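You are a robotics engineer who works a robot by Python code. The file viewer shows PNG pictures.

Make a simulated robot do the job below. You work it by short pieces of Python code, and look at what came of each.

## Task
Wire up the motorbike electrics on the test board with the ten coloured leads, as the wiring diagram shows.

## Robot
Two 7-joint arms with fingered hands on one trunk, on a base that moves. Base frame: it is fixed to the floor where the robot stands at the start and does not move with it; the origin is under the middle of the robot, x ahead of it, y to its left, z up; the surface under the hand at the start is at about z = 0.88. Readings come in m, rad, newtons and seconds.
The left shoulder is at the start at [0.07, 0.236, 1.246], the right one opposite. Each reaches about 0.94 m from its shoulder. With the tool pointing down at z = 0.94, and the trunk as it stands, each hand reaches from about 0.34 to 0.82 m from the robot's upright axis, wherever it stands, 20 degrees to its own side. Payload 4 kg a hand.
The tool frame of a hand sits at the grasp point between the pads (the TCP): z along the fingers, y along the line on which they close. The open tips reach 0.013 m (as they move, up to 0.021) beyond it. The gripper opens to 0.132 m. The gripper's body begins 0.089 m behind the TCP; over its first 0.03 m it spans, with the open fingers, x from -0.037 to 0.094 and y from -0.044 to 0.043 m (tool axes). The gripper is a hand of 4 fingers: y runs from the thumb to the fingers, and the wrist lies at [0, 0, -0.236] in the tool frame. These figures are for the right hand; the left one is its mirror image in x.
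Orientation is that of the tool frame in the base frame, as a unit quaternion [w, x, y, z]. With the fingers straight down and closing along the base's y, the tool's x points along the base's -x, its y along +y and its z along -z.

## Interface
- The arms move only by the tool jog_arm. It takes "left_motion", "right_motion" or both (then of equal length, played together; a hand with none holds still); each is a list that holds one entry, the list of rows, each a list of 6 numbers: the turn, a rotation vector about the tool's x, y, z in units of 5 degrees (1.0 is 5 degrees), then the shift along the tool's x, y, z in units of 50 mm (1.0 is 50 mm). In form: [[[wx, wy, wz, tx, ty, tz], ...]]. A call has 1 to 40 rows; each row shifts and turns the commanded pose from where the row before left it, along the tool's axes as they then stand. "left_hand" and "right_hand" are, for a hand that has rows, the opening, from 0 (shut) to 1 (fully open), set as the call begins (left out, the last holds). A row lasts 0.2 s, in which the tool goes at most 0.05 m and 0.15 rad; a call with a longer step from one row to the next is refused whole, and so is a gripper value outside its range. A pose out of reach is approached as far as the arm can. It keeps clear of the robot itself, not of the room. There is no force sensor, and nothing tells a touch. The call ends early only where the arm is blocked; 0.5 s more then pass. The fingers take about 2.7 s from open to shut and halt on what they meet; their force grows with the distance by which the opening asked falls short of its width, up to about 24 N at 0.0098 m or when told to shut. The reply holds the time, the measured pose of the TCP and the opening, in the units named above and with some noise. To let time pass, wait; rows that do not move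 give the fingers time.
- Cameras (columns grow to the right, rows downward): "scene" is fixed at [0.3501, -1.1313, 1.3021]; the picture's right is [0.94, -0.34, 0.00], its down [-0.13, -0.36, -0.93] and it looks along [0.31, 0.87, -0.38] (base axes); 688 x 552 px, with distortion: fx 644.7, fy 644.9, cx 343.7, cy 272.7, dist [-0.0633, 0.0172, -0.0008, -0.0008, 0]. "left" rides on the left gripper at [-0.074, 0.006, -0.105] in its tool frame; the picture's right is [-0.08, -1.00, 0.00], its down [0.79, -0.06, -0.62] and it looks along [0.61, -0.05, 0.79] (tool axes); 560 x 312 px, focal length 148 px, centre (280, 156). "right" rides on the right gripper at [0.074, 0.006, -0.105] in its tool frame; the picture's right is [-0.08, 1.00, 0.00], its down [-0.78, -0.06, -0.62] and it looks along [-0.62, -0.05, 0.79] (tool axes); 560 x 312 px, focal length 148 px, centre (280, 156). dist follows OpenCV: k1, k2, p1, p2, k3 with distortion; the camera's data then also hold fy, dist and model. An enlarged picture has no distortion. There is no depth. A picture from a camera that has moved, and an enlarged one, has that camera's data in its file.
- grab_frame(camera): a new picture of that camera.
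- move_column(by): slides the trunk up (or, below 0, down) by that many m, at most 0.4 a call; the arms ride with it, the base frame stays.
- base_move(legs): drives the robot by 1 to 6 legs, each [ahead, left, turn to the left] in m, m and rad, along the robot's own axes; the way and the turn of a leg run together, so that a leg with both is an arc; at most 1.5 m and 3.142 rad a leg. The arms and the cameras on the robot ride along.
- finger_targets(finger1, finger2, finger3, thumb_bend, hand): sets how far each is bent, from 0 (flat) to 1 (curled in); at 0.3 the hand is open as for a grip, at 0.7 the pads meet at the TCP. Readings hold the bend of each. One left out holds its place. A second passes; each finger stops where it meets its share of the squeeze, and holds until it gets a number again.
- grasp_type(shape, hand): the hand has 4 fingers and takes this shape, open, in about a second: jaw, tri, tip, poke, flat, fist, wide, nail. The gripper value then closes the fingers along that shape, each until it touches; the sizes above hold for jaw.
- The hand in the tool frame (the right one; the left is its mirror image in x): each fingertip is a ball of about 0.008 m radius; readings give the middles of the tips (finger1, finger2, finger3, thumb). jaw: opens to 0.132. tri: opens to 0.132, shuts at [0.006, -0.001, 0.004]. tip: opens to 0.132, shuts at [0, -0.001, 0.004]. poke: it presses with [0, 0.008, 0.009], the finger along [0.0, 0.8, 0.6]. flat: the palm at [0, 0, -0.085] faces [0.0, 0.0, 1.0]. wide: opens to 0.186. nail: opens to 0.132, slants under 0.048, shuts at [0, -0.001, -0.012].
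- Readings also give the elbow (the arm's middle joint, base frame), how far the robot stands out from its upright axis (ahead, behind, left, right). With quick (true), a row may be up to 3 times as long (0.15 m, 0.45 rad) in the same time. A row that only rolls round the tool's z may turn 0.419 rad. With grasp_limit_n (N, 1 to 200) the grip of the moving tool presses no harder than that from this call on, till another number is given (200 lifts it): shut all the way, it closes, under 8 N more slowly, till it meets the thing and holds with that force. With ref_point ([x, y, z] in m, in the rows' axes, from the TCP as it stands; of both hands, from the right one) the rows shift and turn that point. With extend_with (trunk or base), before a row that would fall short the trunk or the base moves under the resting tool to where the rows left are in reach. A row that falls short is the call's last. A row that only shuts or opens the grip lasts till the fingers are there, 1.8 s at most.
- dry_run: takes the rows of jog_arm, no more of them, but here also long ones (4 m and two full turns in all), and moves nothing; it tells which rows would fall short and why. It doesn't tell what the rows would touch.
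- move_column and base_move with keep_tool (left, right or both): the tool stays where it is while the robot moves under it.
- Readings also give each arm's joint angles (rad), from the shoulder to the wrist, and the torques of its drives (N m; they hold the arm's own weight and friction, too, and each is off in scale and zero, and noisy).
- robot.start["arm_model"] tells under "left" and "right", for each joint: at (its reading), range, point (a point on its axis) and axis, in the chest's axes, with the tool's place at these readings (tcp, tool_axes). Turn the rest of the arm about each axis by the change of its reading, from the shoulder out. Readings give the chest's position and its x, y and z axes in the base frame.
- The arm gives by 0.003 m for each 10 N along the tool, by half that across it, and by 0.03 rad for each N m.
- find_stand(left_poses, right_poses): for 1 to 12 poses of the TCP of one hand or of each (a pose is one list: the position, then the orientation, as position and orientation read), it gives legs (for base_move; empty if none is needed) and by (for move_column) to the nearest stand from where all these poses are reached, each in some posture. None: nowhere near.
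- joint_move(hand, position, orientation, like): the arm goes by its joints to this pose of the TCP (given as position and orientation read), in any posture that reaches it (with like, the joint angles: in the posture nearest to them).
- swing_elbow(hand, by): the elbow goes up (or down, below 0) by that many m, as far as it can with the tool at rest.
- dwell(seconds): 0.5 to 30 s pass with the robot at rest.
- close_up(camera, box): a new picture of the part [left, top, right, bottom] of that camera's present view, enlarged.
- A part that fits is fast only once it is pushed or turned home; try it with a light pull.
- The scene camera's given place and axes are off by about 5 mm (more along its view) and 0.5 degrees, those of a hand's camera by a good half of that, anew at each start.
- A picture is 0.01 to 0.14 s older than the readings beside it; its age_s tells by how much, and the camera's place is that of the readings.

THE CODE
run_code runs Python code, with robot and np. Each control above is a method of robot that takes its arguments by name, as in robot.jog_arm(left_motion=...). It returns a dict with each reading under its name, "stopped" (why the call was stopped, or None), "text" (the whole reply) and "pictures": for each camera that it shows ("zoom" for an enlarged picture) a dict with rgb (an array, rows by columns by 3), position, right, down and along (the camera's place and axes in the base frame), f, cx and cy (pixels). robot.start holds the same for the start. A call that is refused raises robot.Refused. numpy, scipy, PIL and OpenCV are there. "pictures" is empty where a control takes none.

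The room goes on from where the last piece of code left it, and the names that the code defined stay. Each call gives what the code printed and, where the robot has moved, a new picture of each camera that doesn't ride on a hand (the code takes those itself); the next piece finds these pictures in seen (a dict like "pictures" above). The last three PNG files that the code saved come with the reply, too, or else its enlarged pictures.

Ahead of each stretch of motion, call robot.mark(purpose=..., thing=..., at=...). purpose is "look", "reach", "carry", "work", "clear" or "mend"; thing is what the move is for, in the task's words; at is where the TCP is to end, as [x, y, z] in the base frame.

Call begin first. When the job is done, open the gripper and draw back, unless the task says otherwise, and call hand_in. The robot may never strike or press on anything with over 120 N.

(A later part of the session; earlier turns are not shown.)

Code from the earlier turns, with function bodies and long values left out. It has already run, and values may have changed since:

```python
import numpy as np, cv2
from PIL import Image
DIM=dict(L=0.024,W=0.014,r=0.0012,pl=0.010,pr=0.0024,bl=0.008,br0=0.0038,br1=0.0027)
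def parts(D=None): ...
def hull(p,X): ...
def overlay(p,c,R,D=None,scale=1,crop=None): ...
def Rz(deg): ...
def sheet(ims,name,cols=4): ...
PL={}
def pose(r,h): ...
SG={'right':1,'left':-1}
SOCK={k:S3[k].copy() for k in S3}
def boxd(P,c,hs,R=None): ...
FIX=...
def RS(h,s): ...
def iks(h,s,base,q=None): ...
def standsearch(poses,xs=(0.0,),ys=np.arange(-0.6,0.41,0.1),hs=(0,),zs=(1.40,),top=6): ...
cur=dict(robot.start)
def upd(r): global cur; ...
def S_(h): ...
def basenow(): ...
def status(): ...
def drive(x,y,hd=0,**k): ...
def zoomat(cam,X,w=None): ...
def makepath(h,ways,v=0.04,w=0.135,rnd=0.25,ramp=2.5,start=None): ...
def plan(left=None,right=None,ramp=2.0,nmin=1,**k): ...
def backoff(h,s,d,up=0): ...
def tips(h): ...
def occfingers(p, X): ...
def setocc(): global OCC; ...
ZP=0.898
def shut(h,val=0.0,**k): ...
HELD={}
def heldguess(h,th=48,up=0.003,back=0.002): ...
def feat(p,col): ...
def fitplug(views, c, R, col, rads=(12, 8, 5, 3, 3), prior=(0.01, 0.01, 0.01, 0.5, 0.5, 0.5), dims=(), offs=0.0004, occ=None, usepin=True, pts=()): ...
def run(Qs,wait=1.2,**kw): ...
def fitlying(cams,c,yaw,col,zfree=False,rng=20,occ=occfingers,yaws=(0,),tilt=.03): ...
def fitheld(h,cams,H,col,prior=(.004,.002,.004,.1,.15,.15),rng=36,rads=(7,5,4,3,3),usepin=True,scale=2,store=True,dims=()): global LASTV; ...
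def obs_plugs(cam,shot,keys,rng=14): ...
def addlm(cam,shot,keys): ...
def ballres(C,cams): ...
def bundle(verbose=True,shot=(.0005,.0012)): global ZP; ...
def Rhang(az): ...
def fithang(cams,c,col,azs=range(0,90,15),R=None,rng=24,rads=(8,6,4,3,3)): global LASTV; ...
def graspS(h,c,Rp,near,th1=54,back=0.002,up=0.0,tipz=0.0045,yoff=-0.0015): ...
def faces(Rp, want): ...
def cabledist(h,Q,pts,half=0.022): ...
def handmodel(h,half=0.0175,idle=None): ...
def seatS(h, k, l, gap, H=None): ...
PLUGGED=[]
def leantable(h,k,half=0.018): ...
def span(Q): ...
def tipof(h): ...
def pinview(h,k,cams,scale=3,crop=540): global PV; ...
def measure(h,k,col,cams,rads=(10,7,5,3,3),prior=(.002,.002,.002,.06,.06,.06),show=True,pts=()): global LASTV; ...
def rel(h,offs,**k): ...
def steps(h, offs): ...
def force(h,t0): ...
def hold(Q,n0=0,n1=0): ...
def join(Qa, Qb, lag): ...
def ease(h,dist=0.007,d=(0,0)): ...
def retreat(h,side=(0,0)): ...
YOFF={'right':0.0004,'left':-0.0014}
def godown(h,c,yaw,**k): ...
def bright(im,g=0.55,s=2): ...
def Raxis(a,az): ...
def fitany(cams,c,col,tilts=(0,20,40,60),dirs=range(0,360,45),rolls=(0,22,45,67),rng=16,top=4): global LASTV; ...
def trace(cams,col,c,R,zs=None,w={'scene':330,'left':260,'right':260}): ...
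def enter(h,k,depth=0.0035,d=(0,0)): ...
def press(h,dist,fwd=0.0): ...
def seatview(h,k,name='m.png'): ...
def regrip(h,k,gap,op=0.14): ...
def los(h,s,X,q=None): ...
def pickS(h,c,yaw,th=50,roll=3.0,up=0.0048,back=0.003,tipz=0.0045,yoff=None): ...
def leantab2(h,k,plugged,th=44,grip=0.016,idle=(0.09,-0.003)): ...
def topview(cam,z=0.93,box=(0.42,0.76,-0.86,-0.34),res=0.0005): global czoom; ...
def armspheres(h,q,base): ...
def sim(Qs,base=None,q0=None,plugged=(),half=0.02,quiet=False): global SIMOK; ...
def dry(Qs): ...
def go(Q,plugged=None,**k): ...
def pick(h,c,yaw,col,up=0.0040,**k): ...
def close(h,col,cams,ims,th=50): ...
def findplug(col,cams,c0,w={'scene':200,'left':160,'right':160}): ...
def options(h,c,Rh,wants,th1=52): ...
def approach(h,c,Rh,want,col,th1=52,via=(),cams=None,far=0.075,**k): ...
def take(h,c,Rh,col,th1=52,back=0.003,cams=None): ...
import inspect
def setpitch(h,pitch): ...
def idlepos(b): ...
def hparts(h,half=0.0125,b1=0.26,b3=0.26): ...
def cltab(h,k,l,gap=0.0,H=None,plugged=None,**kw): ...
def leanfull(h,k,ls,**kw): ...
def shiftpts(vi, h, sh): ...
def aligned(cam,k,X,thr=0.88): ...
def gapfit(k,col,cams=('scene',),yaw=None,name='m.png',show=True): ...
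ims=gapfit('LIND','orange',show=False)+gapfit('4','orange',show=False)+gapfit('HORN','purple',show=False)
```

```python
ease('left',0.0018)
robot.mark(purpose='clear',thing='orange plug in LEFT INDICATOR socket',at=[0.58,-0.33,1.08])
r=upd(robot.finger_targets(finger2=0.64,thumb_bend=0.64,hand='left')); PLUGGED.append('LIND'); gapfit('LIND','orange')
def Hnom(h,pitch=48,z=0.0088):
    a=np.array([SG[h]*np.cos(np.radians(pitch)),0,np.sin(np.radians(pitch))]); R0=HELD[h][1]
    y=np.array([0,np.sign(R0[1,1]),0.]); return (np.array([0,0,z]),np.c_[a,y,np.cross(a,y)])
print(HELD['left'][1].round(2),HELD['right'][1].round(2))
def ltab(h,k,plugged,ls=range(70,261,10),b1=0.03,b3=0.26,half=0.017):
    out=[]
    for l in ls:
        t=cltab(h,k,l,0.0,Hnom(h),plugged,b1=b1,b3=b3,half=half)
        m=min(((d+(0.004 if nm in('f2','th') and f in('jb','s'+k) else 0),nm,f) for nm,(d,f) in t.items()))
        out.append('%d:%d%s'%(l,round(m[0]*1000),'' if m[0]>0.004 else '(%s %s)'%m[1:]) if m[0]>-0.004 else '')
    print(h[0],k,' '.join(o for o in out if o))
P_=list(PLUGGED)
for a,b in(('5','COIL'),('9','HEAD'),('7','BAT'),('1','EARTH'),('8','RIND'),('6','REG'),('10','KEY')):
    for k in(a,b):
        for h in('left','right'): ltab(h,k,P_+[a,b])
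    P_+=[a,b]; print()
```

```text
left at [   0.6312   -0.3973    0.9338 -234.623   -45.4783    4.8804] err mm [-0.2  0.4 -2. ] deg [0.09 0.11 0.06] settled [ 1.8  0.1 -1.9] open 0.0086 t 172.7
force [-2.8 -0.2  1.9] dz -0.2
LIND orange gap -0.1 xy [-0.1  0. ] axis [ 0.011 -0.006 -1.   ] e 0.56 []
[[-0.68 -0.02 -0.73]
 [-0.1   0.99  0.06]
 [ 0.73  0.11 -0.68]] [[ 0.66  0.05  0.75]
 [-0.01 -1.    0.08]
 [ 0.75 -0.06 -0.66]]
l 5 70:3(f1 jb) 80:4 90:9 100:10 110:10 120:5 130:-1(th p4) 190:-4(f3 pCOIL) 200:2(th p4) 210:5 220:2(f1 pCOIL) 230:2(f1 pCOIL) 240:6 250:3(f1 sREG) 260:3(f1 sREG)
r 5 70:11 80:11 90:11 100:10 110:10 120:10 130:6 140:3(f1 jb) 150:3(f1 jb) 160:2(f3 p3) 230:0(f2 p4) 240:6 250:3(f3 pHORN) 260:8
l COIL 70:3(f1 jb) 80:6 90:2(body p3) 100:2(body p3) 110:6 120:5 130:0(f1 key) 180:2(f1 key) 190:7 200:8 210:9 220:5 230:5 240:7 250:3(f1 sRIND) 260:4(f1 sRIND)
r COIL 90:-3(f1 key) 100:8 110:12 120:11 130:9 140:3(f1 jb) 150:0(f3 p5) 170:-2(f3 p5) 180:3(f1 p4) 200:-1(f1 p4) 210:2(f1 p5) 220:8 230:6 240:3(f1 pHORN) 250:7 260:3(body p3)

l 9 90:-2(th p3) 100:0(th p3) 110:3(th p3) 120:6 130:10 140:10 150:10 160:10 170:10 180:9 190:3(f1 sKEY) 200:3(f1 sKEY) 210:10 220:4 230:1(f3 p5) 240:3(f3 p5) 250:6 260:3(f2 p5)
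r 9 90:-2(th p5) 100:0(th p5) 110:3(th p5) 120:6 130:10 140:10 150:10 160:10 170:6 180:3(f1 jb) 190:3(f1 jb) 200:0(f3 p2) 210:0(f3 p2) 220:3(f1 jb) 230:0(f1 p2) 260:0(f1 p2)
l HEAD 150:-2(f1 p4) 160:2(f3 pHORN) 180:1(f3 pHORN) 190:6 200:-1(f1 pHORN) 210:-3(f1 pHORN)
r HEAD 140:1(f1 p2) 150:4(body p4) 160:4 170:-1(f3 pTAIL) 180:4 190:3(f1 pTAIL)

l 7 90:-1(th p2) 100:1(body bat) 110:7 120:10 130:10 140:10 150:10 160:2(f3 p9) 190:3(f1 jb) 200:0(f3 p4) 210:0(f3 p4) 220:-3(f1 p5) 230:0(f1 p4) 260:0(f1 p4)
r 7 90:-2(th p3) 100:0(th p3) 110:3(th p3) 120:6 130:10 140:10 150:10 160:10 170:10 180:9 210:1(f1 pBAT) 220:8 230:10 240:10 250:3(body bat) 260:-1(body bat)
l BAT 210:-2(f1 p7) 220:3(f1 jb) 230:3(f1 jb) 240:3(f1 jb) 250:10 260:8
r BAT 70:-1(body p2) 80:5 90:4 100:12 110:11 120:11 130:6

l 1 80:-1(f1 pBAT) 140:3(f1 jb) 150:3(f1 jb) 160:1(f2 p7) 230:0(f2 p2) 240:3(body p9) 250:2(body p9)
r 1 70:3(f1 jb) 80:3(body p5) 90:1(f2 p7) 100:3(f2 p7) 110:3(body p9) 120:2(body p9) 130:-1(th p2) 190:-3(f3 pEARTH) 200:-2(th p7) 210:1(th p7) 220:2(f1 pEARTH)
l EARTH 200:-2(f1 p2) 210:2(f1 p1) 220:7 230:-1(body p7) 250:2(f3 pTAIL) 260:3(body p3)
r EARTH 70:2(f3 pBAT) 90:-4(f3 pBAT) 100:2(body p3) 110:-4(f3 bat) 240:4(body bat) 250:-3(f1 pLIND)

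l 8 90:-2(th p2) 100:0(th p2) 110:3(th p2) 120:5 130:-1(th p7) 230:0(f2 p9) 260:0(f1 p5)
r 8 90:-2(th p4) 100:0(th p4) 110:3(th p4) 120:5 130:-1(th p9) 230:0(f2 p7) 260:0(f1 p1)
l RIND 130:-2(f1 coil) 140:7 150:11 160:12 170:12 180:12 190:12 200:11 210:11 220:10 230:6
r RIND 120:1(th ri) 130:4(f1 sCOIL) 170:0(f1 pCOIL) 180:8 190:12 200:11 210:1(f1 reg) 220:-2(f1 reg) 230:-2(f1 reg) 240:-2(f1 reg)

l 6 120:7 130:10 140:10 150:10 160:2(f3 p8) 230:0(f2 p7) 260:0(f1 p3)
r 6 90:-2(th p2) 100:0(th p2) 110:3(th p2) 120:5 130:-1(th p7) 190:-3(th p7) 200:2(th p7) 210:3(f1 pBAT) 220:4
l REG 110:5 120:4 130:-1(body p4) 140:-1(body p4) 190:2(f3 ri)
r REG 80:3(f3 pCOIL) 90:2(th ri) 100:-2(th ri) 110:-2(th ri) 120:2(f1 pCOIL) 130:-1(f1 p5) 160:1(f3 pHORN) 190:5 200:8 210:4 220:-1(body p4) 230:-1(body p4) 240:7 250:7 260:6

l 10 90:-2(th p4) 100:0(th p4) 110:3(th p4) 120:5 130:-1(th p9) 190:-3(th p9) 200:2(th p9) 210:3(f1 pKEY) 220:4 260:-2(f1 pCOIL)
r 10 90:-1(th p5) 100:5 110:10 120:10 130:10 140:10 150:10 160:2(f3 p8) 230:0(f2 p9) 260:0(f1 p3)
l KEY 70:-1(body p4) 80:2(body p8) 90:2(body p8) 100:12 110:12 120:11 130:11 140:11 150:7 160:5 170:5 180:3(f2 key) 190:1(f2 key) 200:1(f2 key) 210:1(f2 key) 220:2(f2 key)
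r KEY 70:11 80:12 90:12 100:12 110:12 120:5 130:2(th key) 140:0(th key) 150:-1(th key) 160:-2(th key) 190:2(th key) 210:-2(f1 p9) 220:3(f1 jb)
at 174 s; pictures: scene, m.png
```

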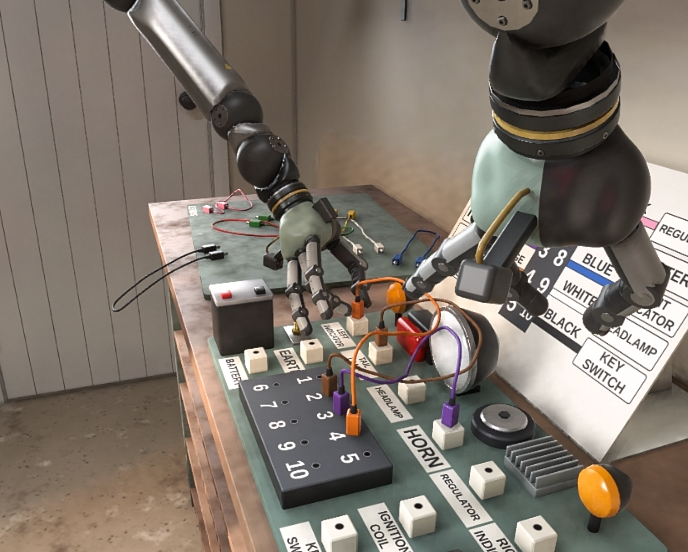

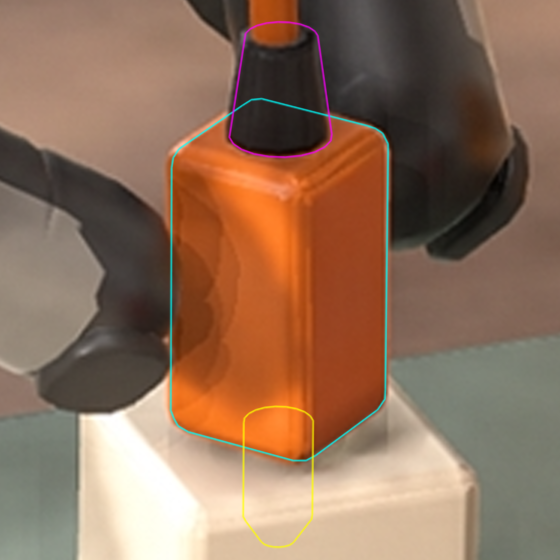

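```python
c,yaw=PL[('yellow',0)]; print(c,yaw, PL[('yellow',1)])
c,yaw,ims=fitlying(('scene',),np.array(c),yaw,'yellow',rng=10); PL[('yellow',0)]=(c,yaw)
g=pickS('right',c,yaw); print(g)
o=standsearch([('right',g),('right',np.r_[0.70,0.05,1.32,80,38,0])],xs=(0.03,0.08),ys=np.arange(-0.2,0.51,0.1),hs=(0,),zs=(1.43,),top=10)
p=zoomat('scene',np.array([0.68,0.04,0.89]),230); Image.fromarray(bright(p['rgb'],0.8,2)).save('m.png')
```

```text
[0.779  0.1092 0.898 ] 64.8076443521219 (array([0.8112, 0.0879, 0.898 ]), np.float64(57.52832935070933))
yellow [0.7778 0.1093 0.898 ] [63.1 -0.  -0.2] offs [] e 0.16
[ 0.7744  0.1038  0.9057 66.7123 49.9065 -4.6611]
(0.25, 0.08, np.float64(0.2), 0, 1.43, [0.82, 0.25])
(0.25, 0.03, np.float64(0.2), 0, 1.43, [0.31, 0.25])
(0.24, 0.08, np.float64(0.1), 0, 1.43, [0.7, 0.24])
(0.24, 0.03, np.float64(0.1), 0, 1.43, [0.24, 0.25])
(0.22, 0.08, np.float64(0.3), 0, 1.43, [0.76, 0.22])
(0.18, 0.08, np.float64(0.0), 0, 1.43, [0.47, 0.18])
(0.17, 0.08, np.float64(0.4), 0, 1.43, [0.43, 0.17])
(0.17, 0.03, np.float64(0.3), 0, 1.43, [0.17, 0.22])
at 174 s; pictures: m.png
```

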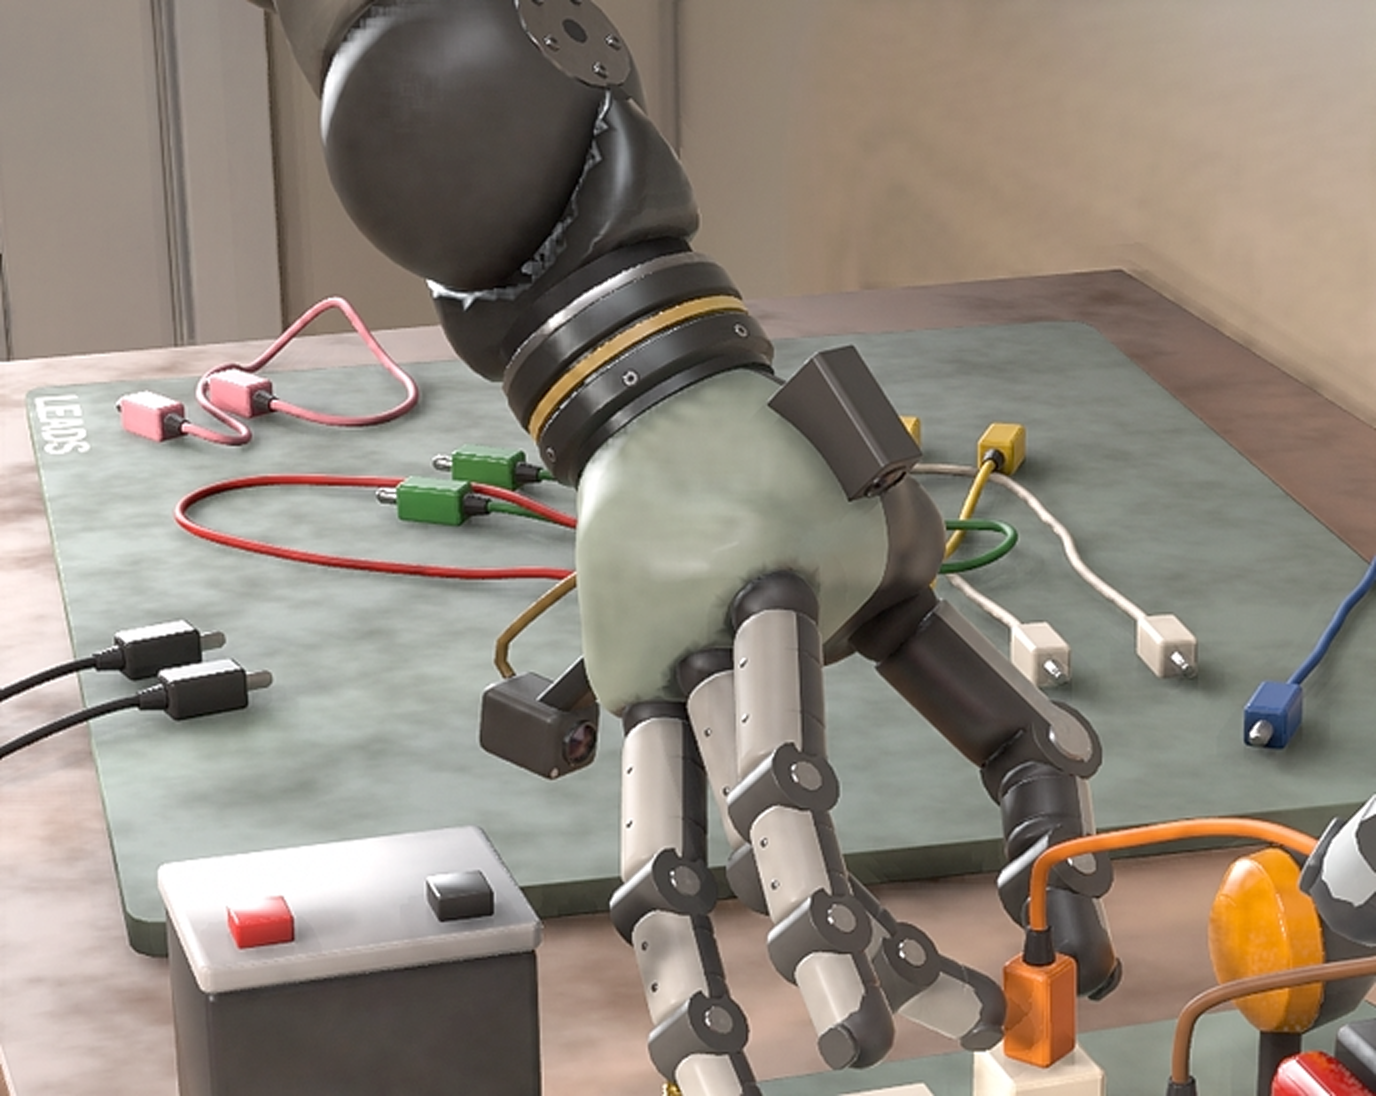

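```python
PL[('yellow',0)]=(np.array([0.779,0.1092,0.898]),64.5); c,yaw=PL[('yellow',0)]
g=pickS('right',c,yaw); B=(0.08,0.15); bx,by=basenow()[:2]
pre=backoff('right',g,0.05,0.0); pre[:2]-=np.array(B)-[bx,by]; pre[2]=1.075; print(pre)
Ql=plan(left=retreat('left')[:2]+[np.array([0.585,-0.32,1.07,-237,-40,0]),np.array([0.55,-0.15,1.13,-240,-35,0])],rnd=1.0,v=0.03,ramp=2.5)
Qr=plan(right=[np.array([0.64,-0.68,1.14,140,8,0]),pre],rnd=1.0,ramp=2.5)
Q=join(Ql,Qr,0); print(len(Ql['left']),len(Qr['right']))
robot.mark(purpose='reach',thing='yellow lead, first plug',at=[float(x) for x in g[:3]])
ok=go(Q,wait=0.3,right_hand=0.18)
print(cur['right_bend'],cur['left_bend'])
```

```text
[ 0.7112 -0.5143  1.075  68.069  49.9065 -4.6611]
15 26
left rows 25 joint margin min 0.45 end 0.52 | hand 0.004 pLIND at 0 | arm 0.087 bat at 0 q [ 1.42  1.35 -1.52  1.97 -0.94  0.19 -0.39]
right rows 25 joint margin min 0.04 end 0.47 | hand 0.048 diag at 25 | arm 0.036 shelf at 16 q [ 1.1   0.71 -1.26  1.42 -0.74  0.09  2.53]
arm-arm 0.272 at 6, end 0.333
dry ok
left at [   0.5517   -0.1493    1.129  -240.1724  -34.8426    0.1568] err mm [ 1.7  0.7 -1. ] deg [-0.17  0.16  0.16] settled [ 1.7 -0.2 -2.1] open 0.0845 t 179.7
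right at [ 0.7114 -0.5169  1.0759 68.4358 49.6412 -4.83  ] err mm [ 0.2 -2.6  0.9] deg [ 0.37 -0.27 -0.17] settled [ 0.2  0.1 -0.1] open 0.0233 t 179.7
[0.02, 0.63, 0.0, 0.63] [0.27, 0.64, 0.27, 0.64]
at 180 s; pictures: scene
```

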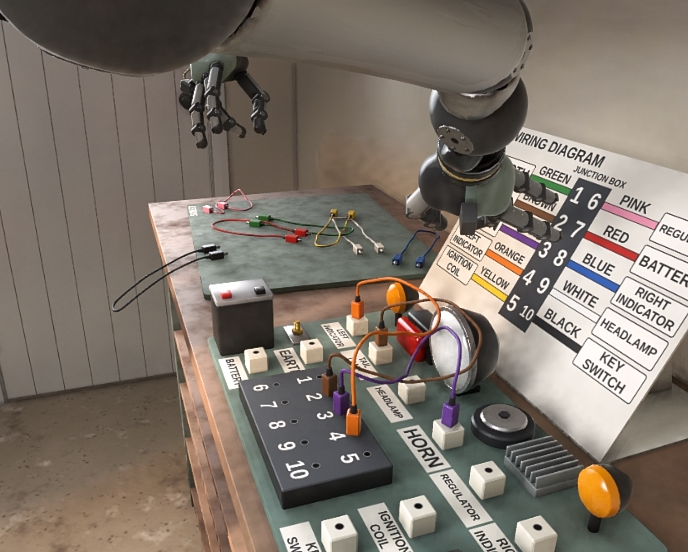

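```python
def drivecheck(x,y,hd=0,n=12):
    b0=np.array(basenow()); out=[]
    for h in('left','right'):
        s=S_(h); q=np.array(cur[h+'_joint angles']); HM=handmodel(h,0.02); W0=np.vstack([np.c_[HM[:,:3]@RS(h,s).T+s[:3],HM[:,3]],armspheres(h,q,tuple(b0))]); best=(9,)
        for t in np.linspace(0,1,n+1):
            b=b0[:3]+t*(np.array([x,y,np.radians(hd)])-b0[:3]); W=(W0[:,:3]-[b0[0],b0[1],0])@Rz(np.degrees(b[2]-b0[2])).T+[b[0],b[1],0]
            best=min(best,min((round(float((boxd(W,*FIX[k])-W0[:,3]).min()),3),k,round(t,2)) for k in FIX))
        out.append((h,best))
    print(out)
drivecheck(0.06,0.15)
for i in(0,1):
    c,yaw=PL[('yellow',i)]; c,yaw,im=fitlying(('scene',),np.array(c),yaw,'yellow',rng=10); PL[('yellow',i)]=(c,yaw)
print(iks('right',pickS('right',*PL[('yellow',0)]),(0.06,0.15,0,1.43)))
p=zoomat('scene',np.array([0.73,0.03,0.89]),130); Image.fromarray(bright(p['rgb'],0.8,2)).save('m.png')
```

```text
[('left', (0.214, 'mat', np.float64(0.0))), ('right', (0.03, 'diag', np.float64(0.42)))]
yellow [0.7778 0.1098 0.898 ] [61.8  0.4 -0.1] offs [] e 0.56
yellow [0.8098 0.0902 0.898 ] [57.7  0.2 -0.1] offs [] e 0.48
(np.float64(0.7104737281938095), array([ 0.9315,  0.3237, -1.28  ,  0.7454, -0.5582,  0.2329,  2.2106]))
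at 180 s; pictures: m.png
```

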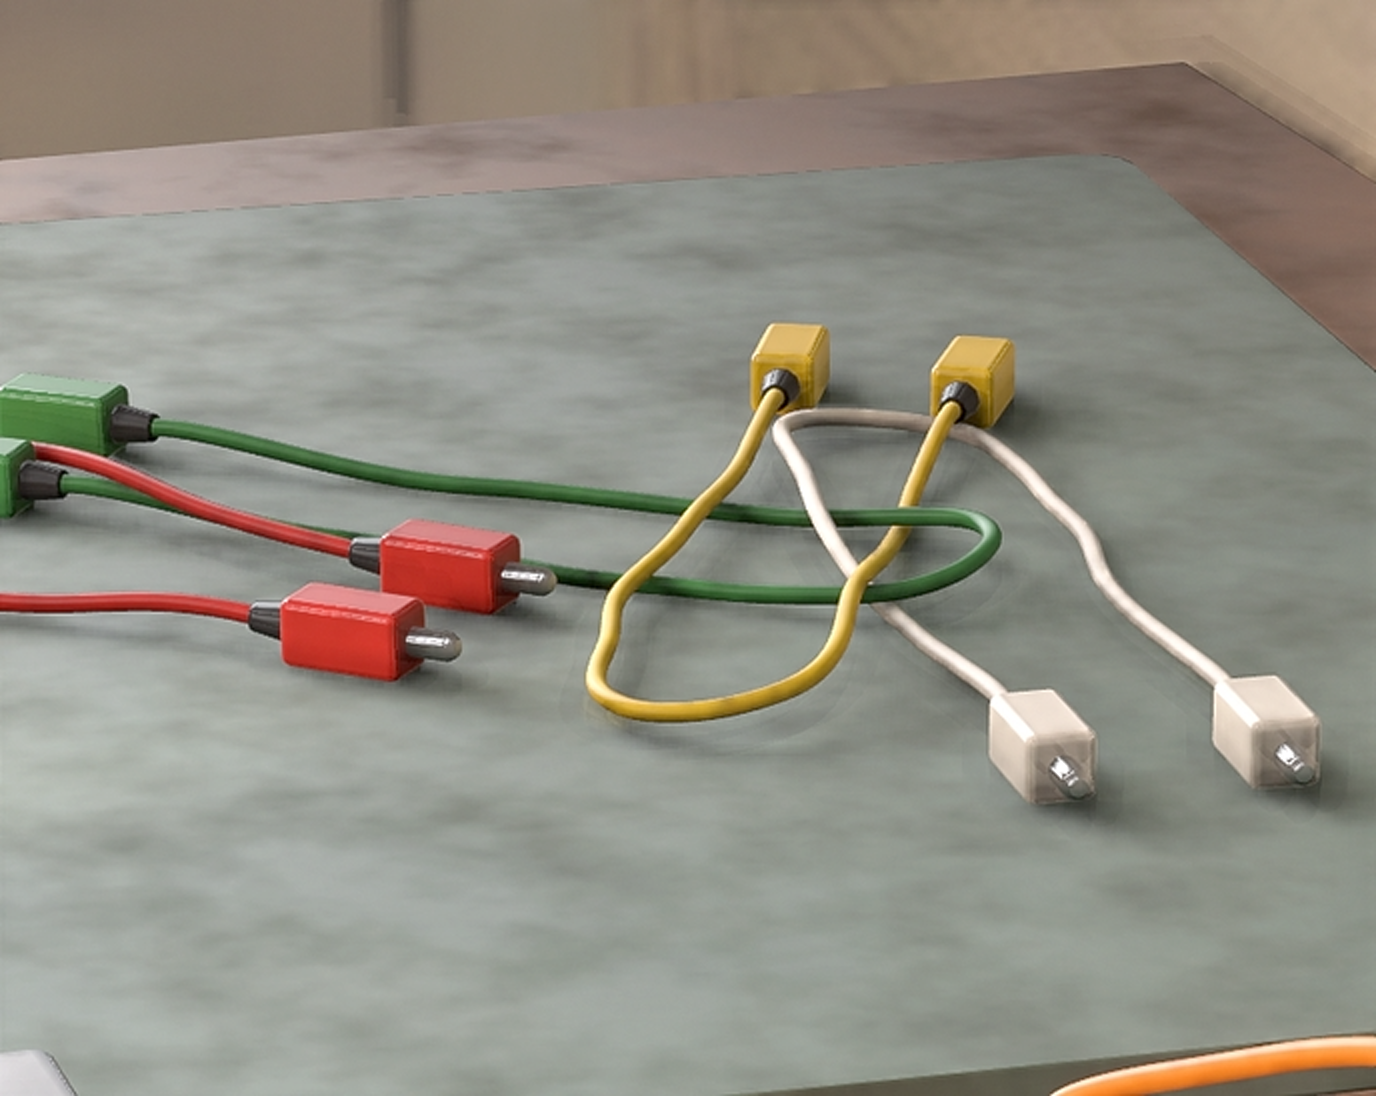

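```python
r=drive(0.06,0.15); print(r.get('stopped')); status()
h='right'; c,yaw=PL[('yellow',0)]; g=pickS(h,c,yaw)
Q=plan(right=[backoff(h,g,0.03,0.06),backoff(h,g,0.012,0.022)],rnd=1.0,v=0.035,ramp=2.5)
if go(Q,wait=0.6):
    c,yaw,ims=fitlying((h,'scene'),c,yaw,'yellow',rng=10); sheet(ims,'t.png',2)
```

```text
None
t 183.4 base [0.0636, 0.156, 0.002] chest [0.0686, 0.1533, 1.4317]
left [   0.5869    0.4353    1.1313 -240.2053  -34.7134    0.0443] open 0.0845 q [ 1.93  1.32 -2.13  1.99 -0.78  0.22 -0.34]
right [ 0.7473  0.0701  1.0761 68.3635 49.7481 -4.7642] open 0.0233 q [ 1.17  0.73 -1.38  1.44 -0.66  0.12  2.58]
right rows 7 joint margin min 0.45 end 0.75 | hand 0.032 mat at 7 | arm 0.119 mat at 7 q [ 0.91  0.44 -1.22  0.97 -0.6   0.14  2.25]
arm-arm 0.334 at 0, end 0.359
dry ok
right at [ 0.769   0.0953  0.9345 65.3145 49.7972 -4.3823] err mm [-0.6 -1.2 -0.8] deg [-0.09 -0.11  0.28] settled [ 0.  -0.8  0.8] open 0.0233 t 185.2
yellow [0.7771 0.1103 0.8981] [61.9  0.8 -0.8] offs [[0.6, -0.2, -0.0]] e 0.60
at 185 s; pictures: scene, t.png
```

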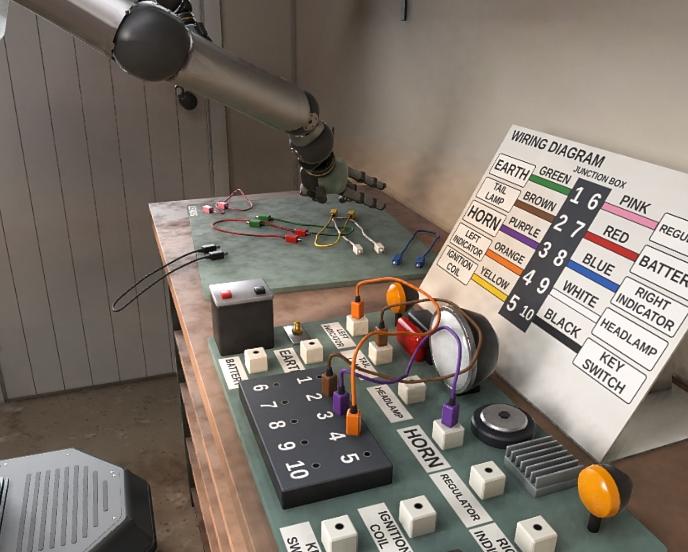

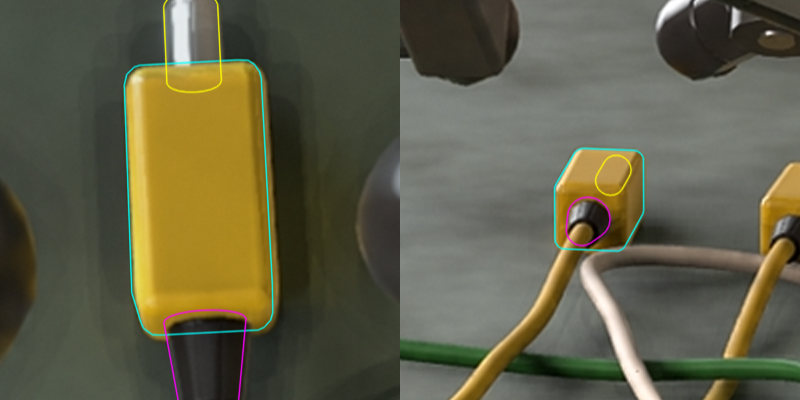

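```python
e,ims=pick('right',c,yaw,'yellow'); p=zoomat('scene',c); ims.append(p['rgb'][76:476,144:544]); sheet(ims,'t.png',3)
```

```text
right at [ 0.7718  0.1075  0.9062 65.607  49.892  -5.1954] err mm [-1.8  2.6  2. ] deg [ 0.17 -0.01 -0.53] settled [-1.   0.9  0.3] open 0.0233 t 186.7
tips above mat mm [45.6 13.4 11.7 10.9] force [ 6.3  2.9 -7.6]
yellow [0.7762 0.1126 0.8975] [62.2  0.1  0.2] offs [] e 0.58
pinch from the plug centre (along, across, up) [-3.2  0.9  5.8]
at 187 s; pictures: scene, t.png
```

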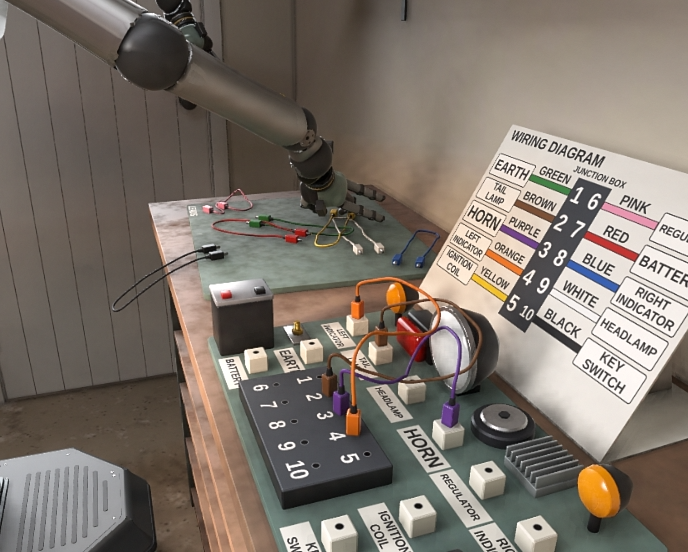

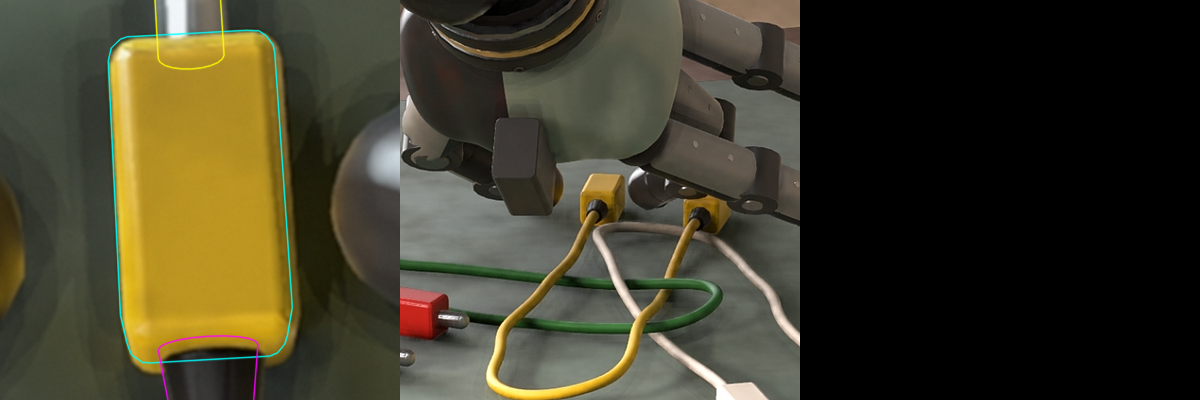

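```python
p=zoomat('scene',np.array([0.79,0.10,0.90]),70); a=bright(p['rgb'],0.7,2)
q=zoomat('right',np.array([0.785,0.105,0.90]),200); b=bright(q['rgb'],0.7,2)
Image.fromarray(a).save('m.png'); Image.fromarray(b).save('t.png'); print(tips('right').round(4), np.array(cur['right_fingertips']), ZP, YOFF)
```

```text
[[0.8617 0.0659 0.9366]
 [0.7905 0.1018 0.9043]
 [0.8518 0.0377 0.9026]
 [0.7545 0.1204 0.9018]] [[ 0.0227  0.1005 -0.0111]
 [ 0.0002  0.019   0.0049]
 [-0.0224  0.1032 -0.0117]
 [-0.0004 -0.0216  0.0044]] 0.8973203533059002 {'right': 0.0004, 'left': -0.0006}
at 187 s; pictures: m.png, t.png
```

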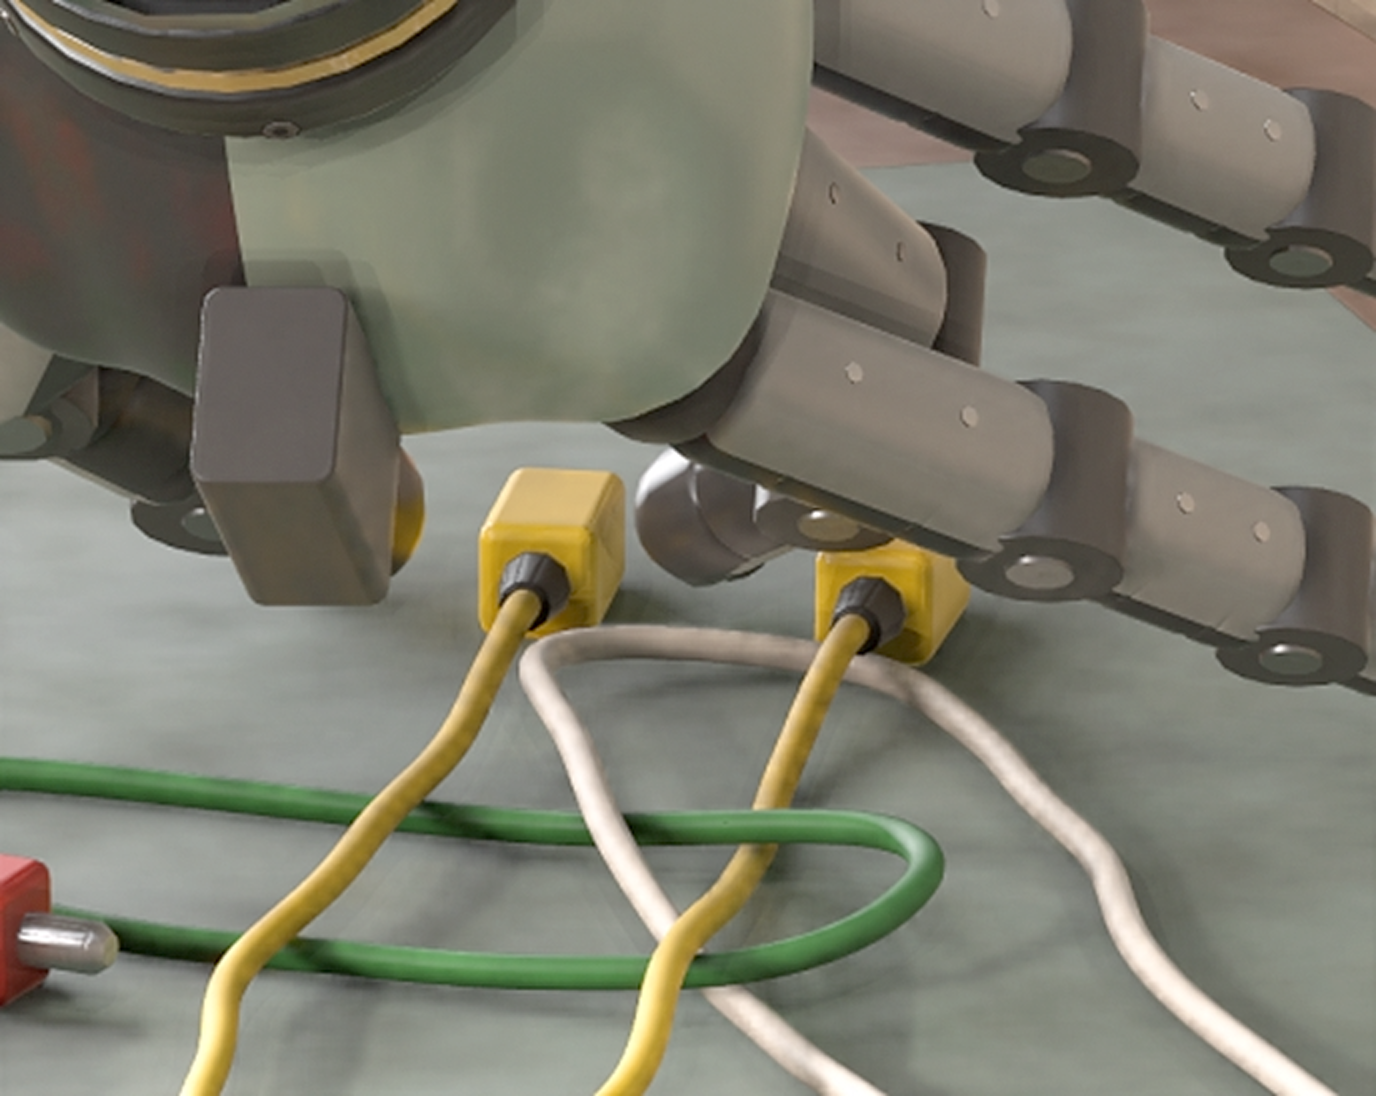

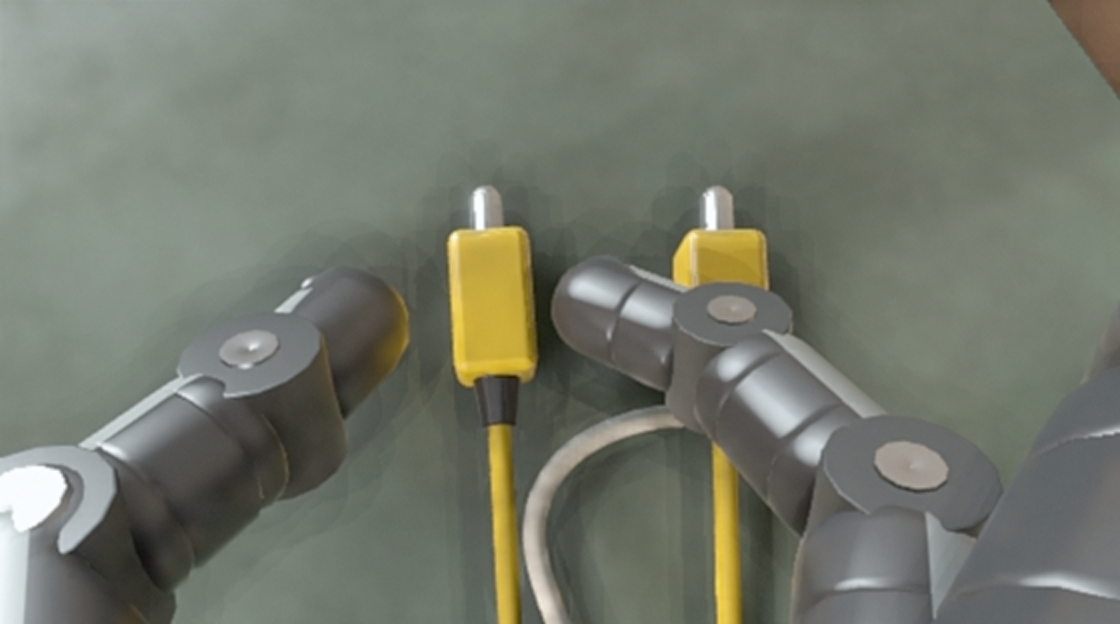

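```python
h='right'; t0=np.array(cur[h+'_joint torques']); n=Rz(yaw)[:,1]; d=n*0.008
run(steps(h,[d*0.1,d*0.5,d*0.9,d]),wait=0.5,right_hand=0.095); print('tips above mat',((tips(h)[:,2]-(ZP-DIM['W']/2))*1000).round(1),'force change',force(h,t0))
c2,y2,ims=fitlying((h,),np.r_[(c+d)[:2],ZP],yaw,'yellow',rng=10); P,R=pose(cur,h); m=P+R@[0,YOFF[h],0.0045]; print((Rz(y2).T@(m-c2)*1000).round(1))
p=zoomat('scene',c+d); ims.append(p['rgb'][76:476,144:544]); sheet(ims,'t.png',2)
```

```text
right at [ 0.7679  0.1087  0.9065 65.9619 49.7531 -5.9096] err mm [ 3.1 -2.6  0.3] deg [ 0.35 -0.14 -0.71] settled [ 0.3  0.5 -0.8] open 0.0133 t 188.8
tips above mat [38.  13.3  5.5 12.9] force change [-6.8 -0.6  2.9]
yellow [0.7702 0.1152 0.8974] [62.8  0.1  0.3] offs [] e 0.66
[-3.5 -1.6  6.2]
at 189 s; pictures: scene, t.png
```

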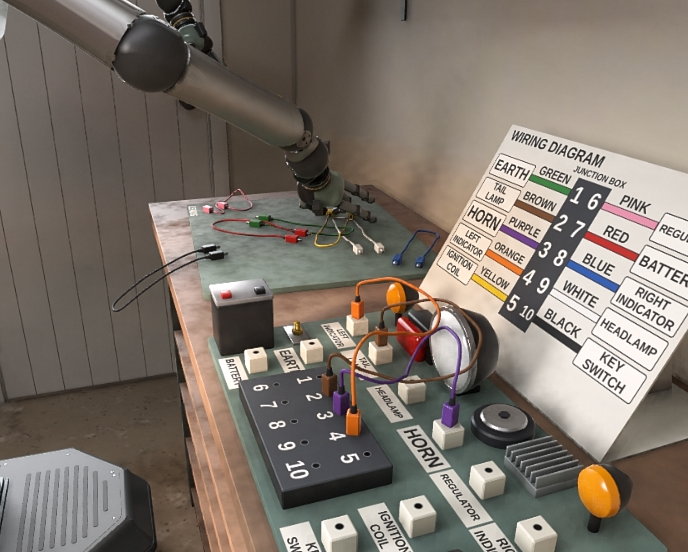

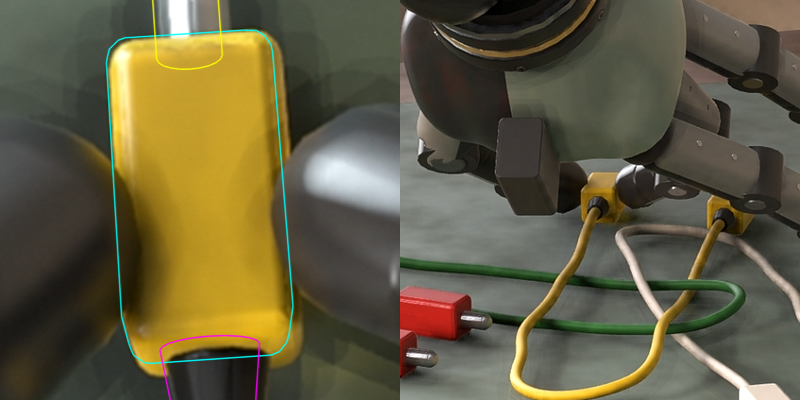

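```python
r=upd(robot.finger_targets(finger1=0.0,finger3=0.0,hand=h)); print(cur['right_bend'],np.array(cur['right_fingertips']))
print(S_(h),'tips above mat',((tips(h)[:,2]-(ZP-DIM['W']/2))*1000).round(1),'force change',force(h,t0))
c2,y2,ims=fitlying((h,),np.r_[c2[:2],ZP],yaw,'yellow',rng=10); P,R=pose(cur,h); m=P+R@[0,YOFF[h],0.0045]; print((Rz(y2).T@(m-c2)*1000).round(1))
p=zoomat('scene',c+d); ims.append(p['rgb'][76:476,144:544]); sheet(ims,'t.png',2)
```

```text
[0.01, 0.68, 0.0, 0.66] [[ 0.0236  0.1035 -0.0131]
 [-0.0005  0.0119  0.0041]
 [-0.0228  0.1027 -0.013 ]
 [ 0.0001 -0.015   0.0026]]
[ 0.7661  0.1095  0.9045 65.3518 49.8525 -4.8451] tips above mat [45.6 11.2 10.  11.1] force change [-2.8 -0.4  2.2]
yellow [0.7685 0.1158 0.8975] [63.9  0.3  0.7] offs [] e 0.60
[-3.3 -1.3  4.2]
at 190 s; pictures: scene, t.png
```

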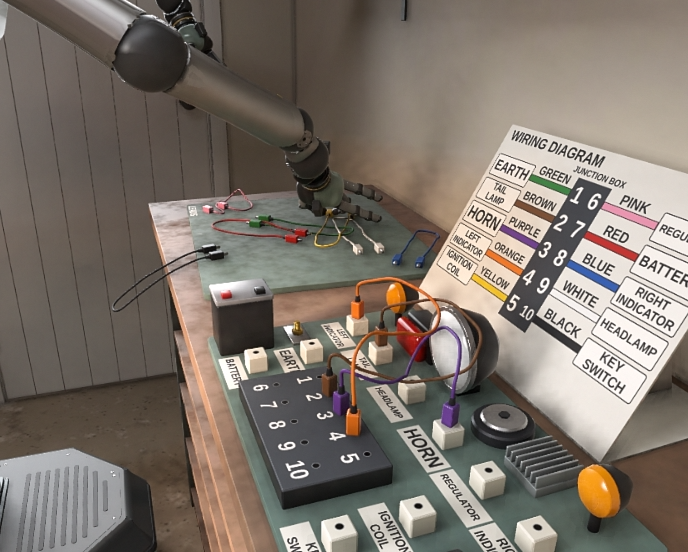

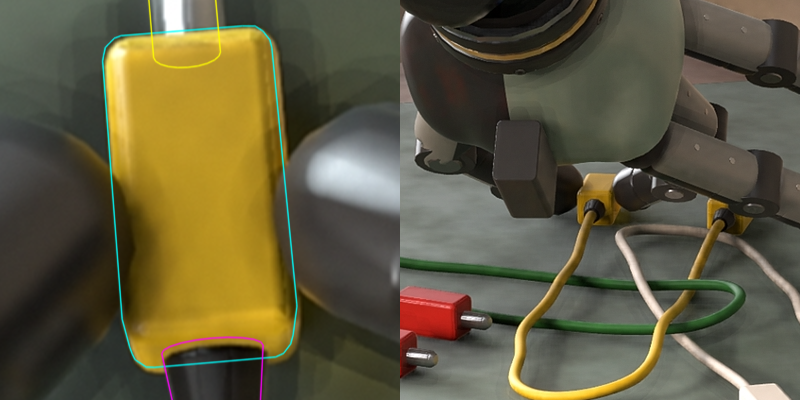

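```python
def squeeze(h,v=0.76):
    r=upd(robot.finger_targets(finger2=v,thumb_bend=v,hand=h)); F=np.array(cur[h+'_fingertips']); print(h,cur[h+'_bend'],'tips',F[[1,3]].tolist(),'apart %.1f'%(np.linalg.norm(F[1]-F[3])*1000),'t',cur['time_s'])
squeeze(h); ims=fitheld(h,(h,'scene'),heldguess(h,50,0.0042,0.003),'yellow'); sheet(ims,'t.png',2); print(force(h,t0))
```

```text
right [0.01, 0.66, 0.0, 0.69] tips [[0.0, 0.0145, 0.005], [0.0001, -0.0116, 0.0029]] apart 26.2 t 190.9
yellow right c [0.7711 0.1136 0.8987] axis [ 0.4483  0.8894 -0.09  ] | in tool mm [-0.3  2.2  8.4] pitch 55.1 side -1.9 offs [[0.2, -0.1, -0.1]] e 0.47 []
[-1.6 -0.5  3.4]
at 191 s; pictures: scene, t.png
```

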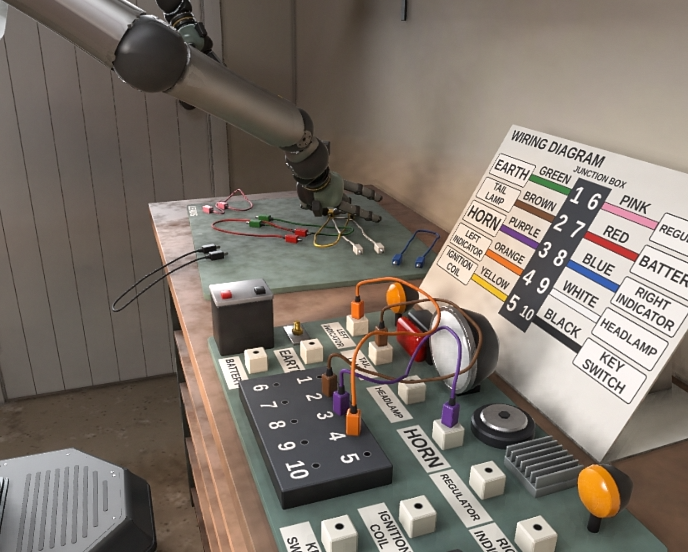

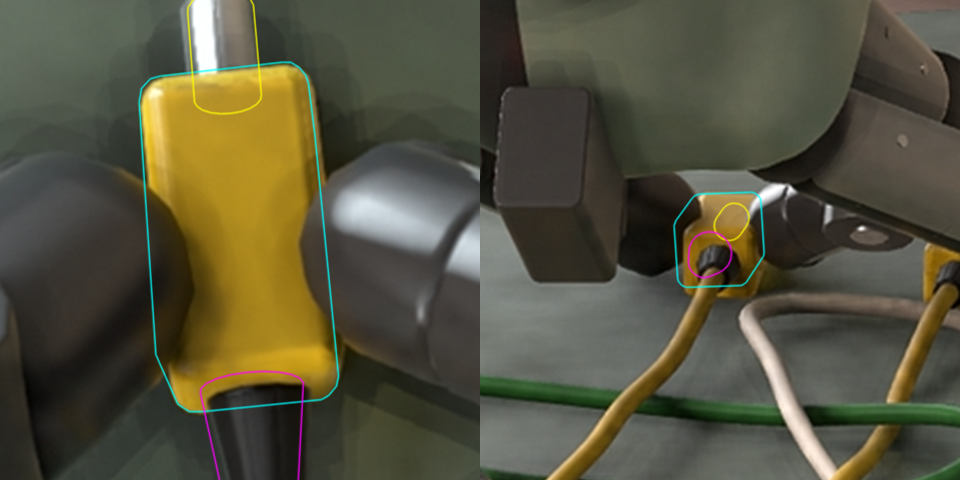

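```python
s=S_(h); W=[s+[0,0,0.03,0,0,0],np.array([0.745,0.04,1.10,62,49,-2]),np.array([0.732,0.005,1.21,60,48,0])]
Q=plan(right=W,rnd=1.0,v=0.035,ramp=3.0); sim(Q,plugged=PLUGGED)
Q2=plan(right=[np.array([0.728,0.0,1.30,60,48,0]),np.array([0.66,-0.02,1.33,88,38,0])],start=W[-1],rnd=1.0); 
sim({'right':np.vstack([Q['right'],Q2['right']])},plugged=PLUGGED)
shut(h,0.0)
robot.mark(purpose='carry',thing='yellow lead',at=[0.66,-0.02,1.33])
go(Q,wait=0.3); ims=fitheld(h,(h,'scene'),HELD[h],'yellow'); sheet(ims,'t.png',2)
p=zoomat('scene',np.array([0.75,0.03,0.95]),150); Image.fromarray(bright(p['rgb'],0.8,2)).save('m.png')
```

```text
right rows 13 joint margin min 0.32 end 0.32 | hand 0.001 mat at 0 | arm 0.088 shelf at 13 q [ 1.13  0.82 -0.89  1.56 -1.15  0.05  2.68]
arm-arm 0.348 at 5, end 0.387
right rows 22 joint margin min 0.02 end 0.05 | hand 0.001 mat at 0 | arm 0.070 shelf at 22 q [ 1.81  0.81 -1.46  1.41 -1.42  0.63  2.38]
arm-arm 0.348 at 5, end 0.435
right open 0.0101 tips [[0.0, 0.0139, 0.0035], [-0.0003, -0.0097, 0.0027]] t 191.8
right rows 13 joint margin min 0.32 end 0.32 | hand -0.004 mat at 0 | arm 0.088 shelf at 13 q [ 1.13  0.82 -0.89  1.56 -1.15  0.05  2.69]
arm-arm 0.348 at 5, end 0.386
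dry ok
right at [ 0.7307  0.0059  1.2103 60.2944 47.9027 -0.1401] err mm [-1.3  0.9  0.3] deg [ 0.29 -0.1  -0.14] settled [-1.6  0.6  0.9] open 0.0092 t 194.8
yellow right c [0.736  0.0108 1.202 ] axis [ 0.4673  0.8794 -0.0908] | in tool mm [-1.6  2.1 10.7] pitch 53.1 side -1.8 offs [[-0.1, 0.0, -0.2]] e 0.52 []
at 195 s; pictures: scene, t.png, m.png
```

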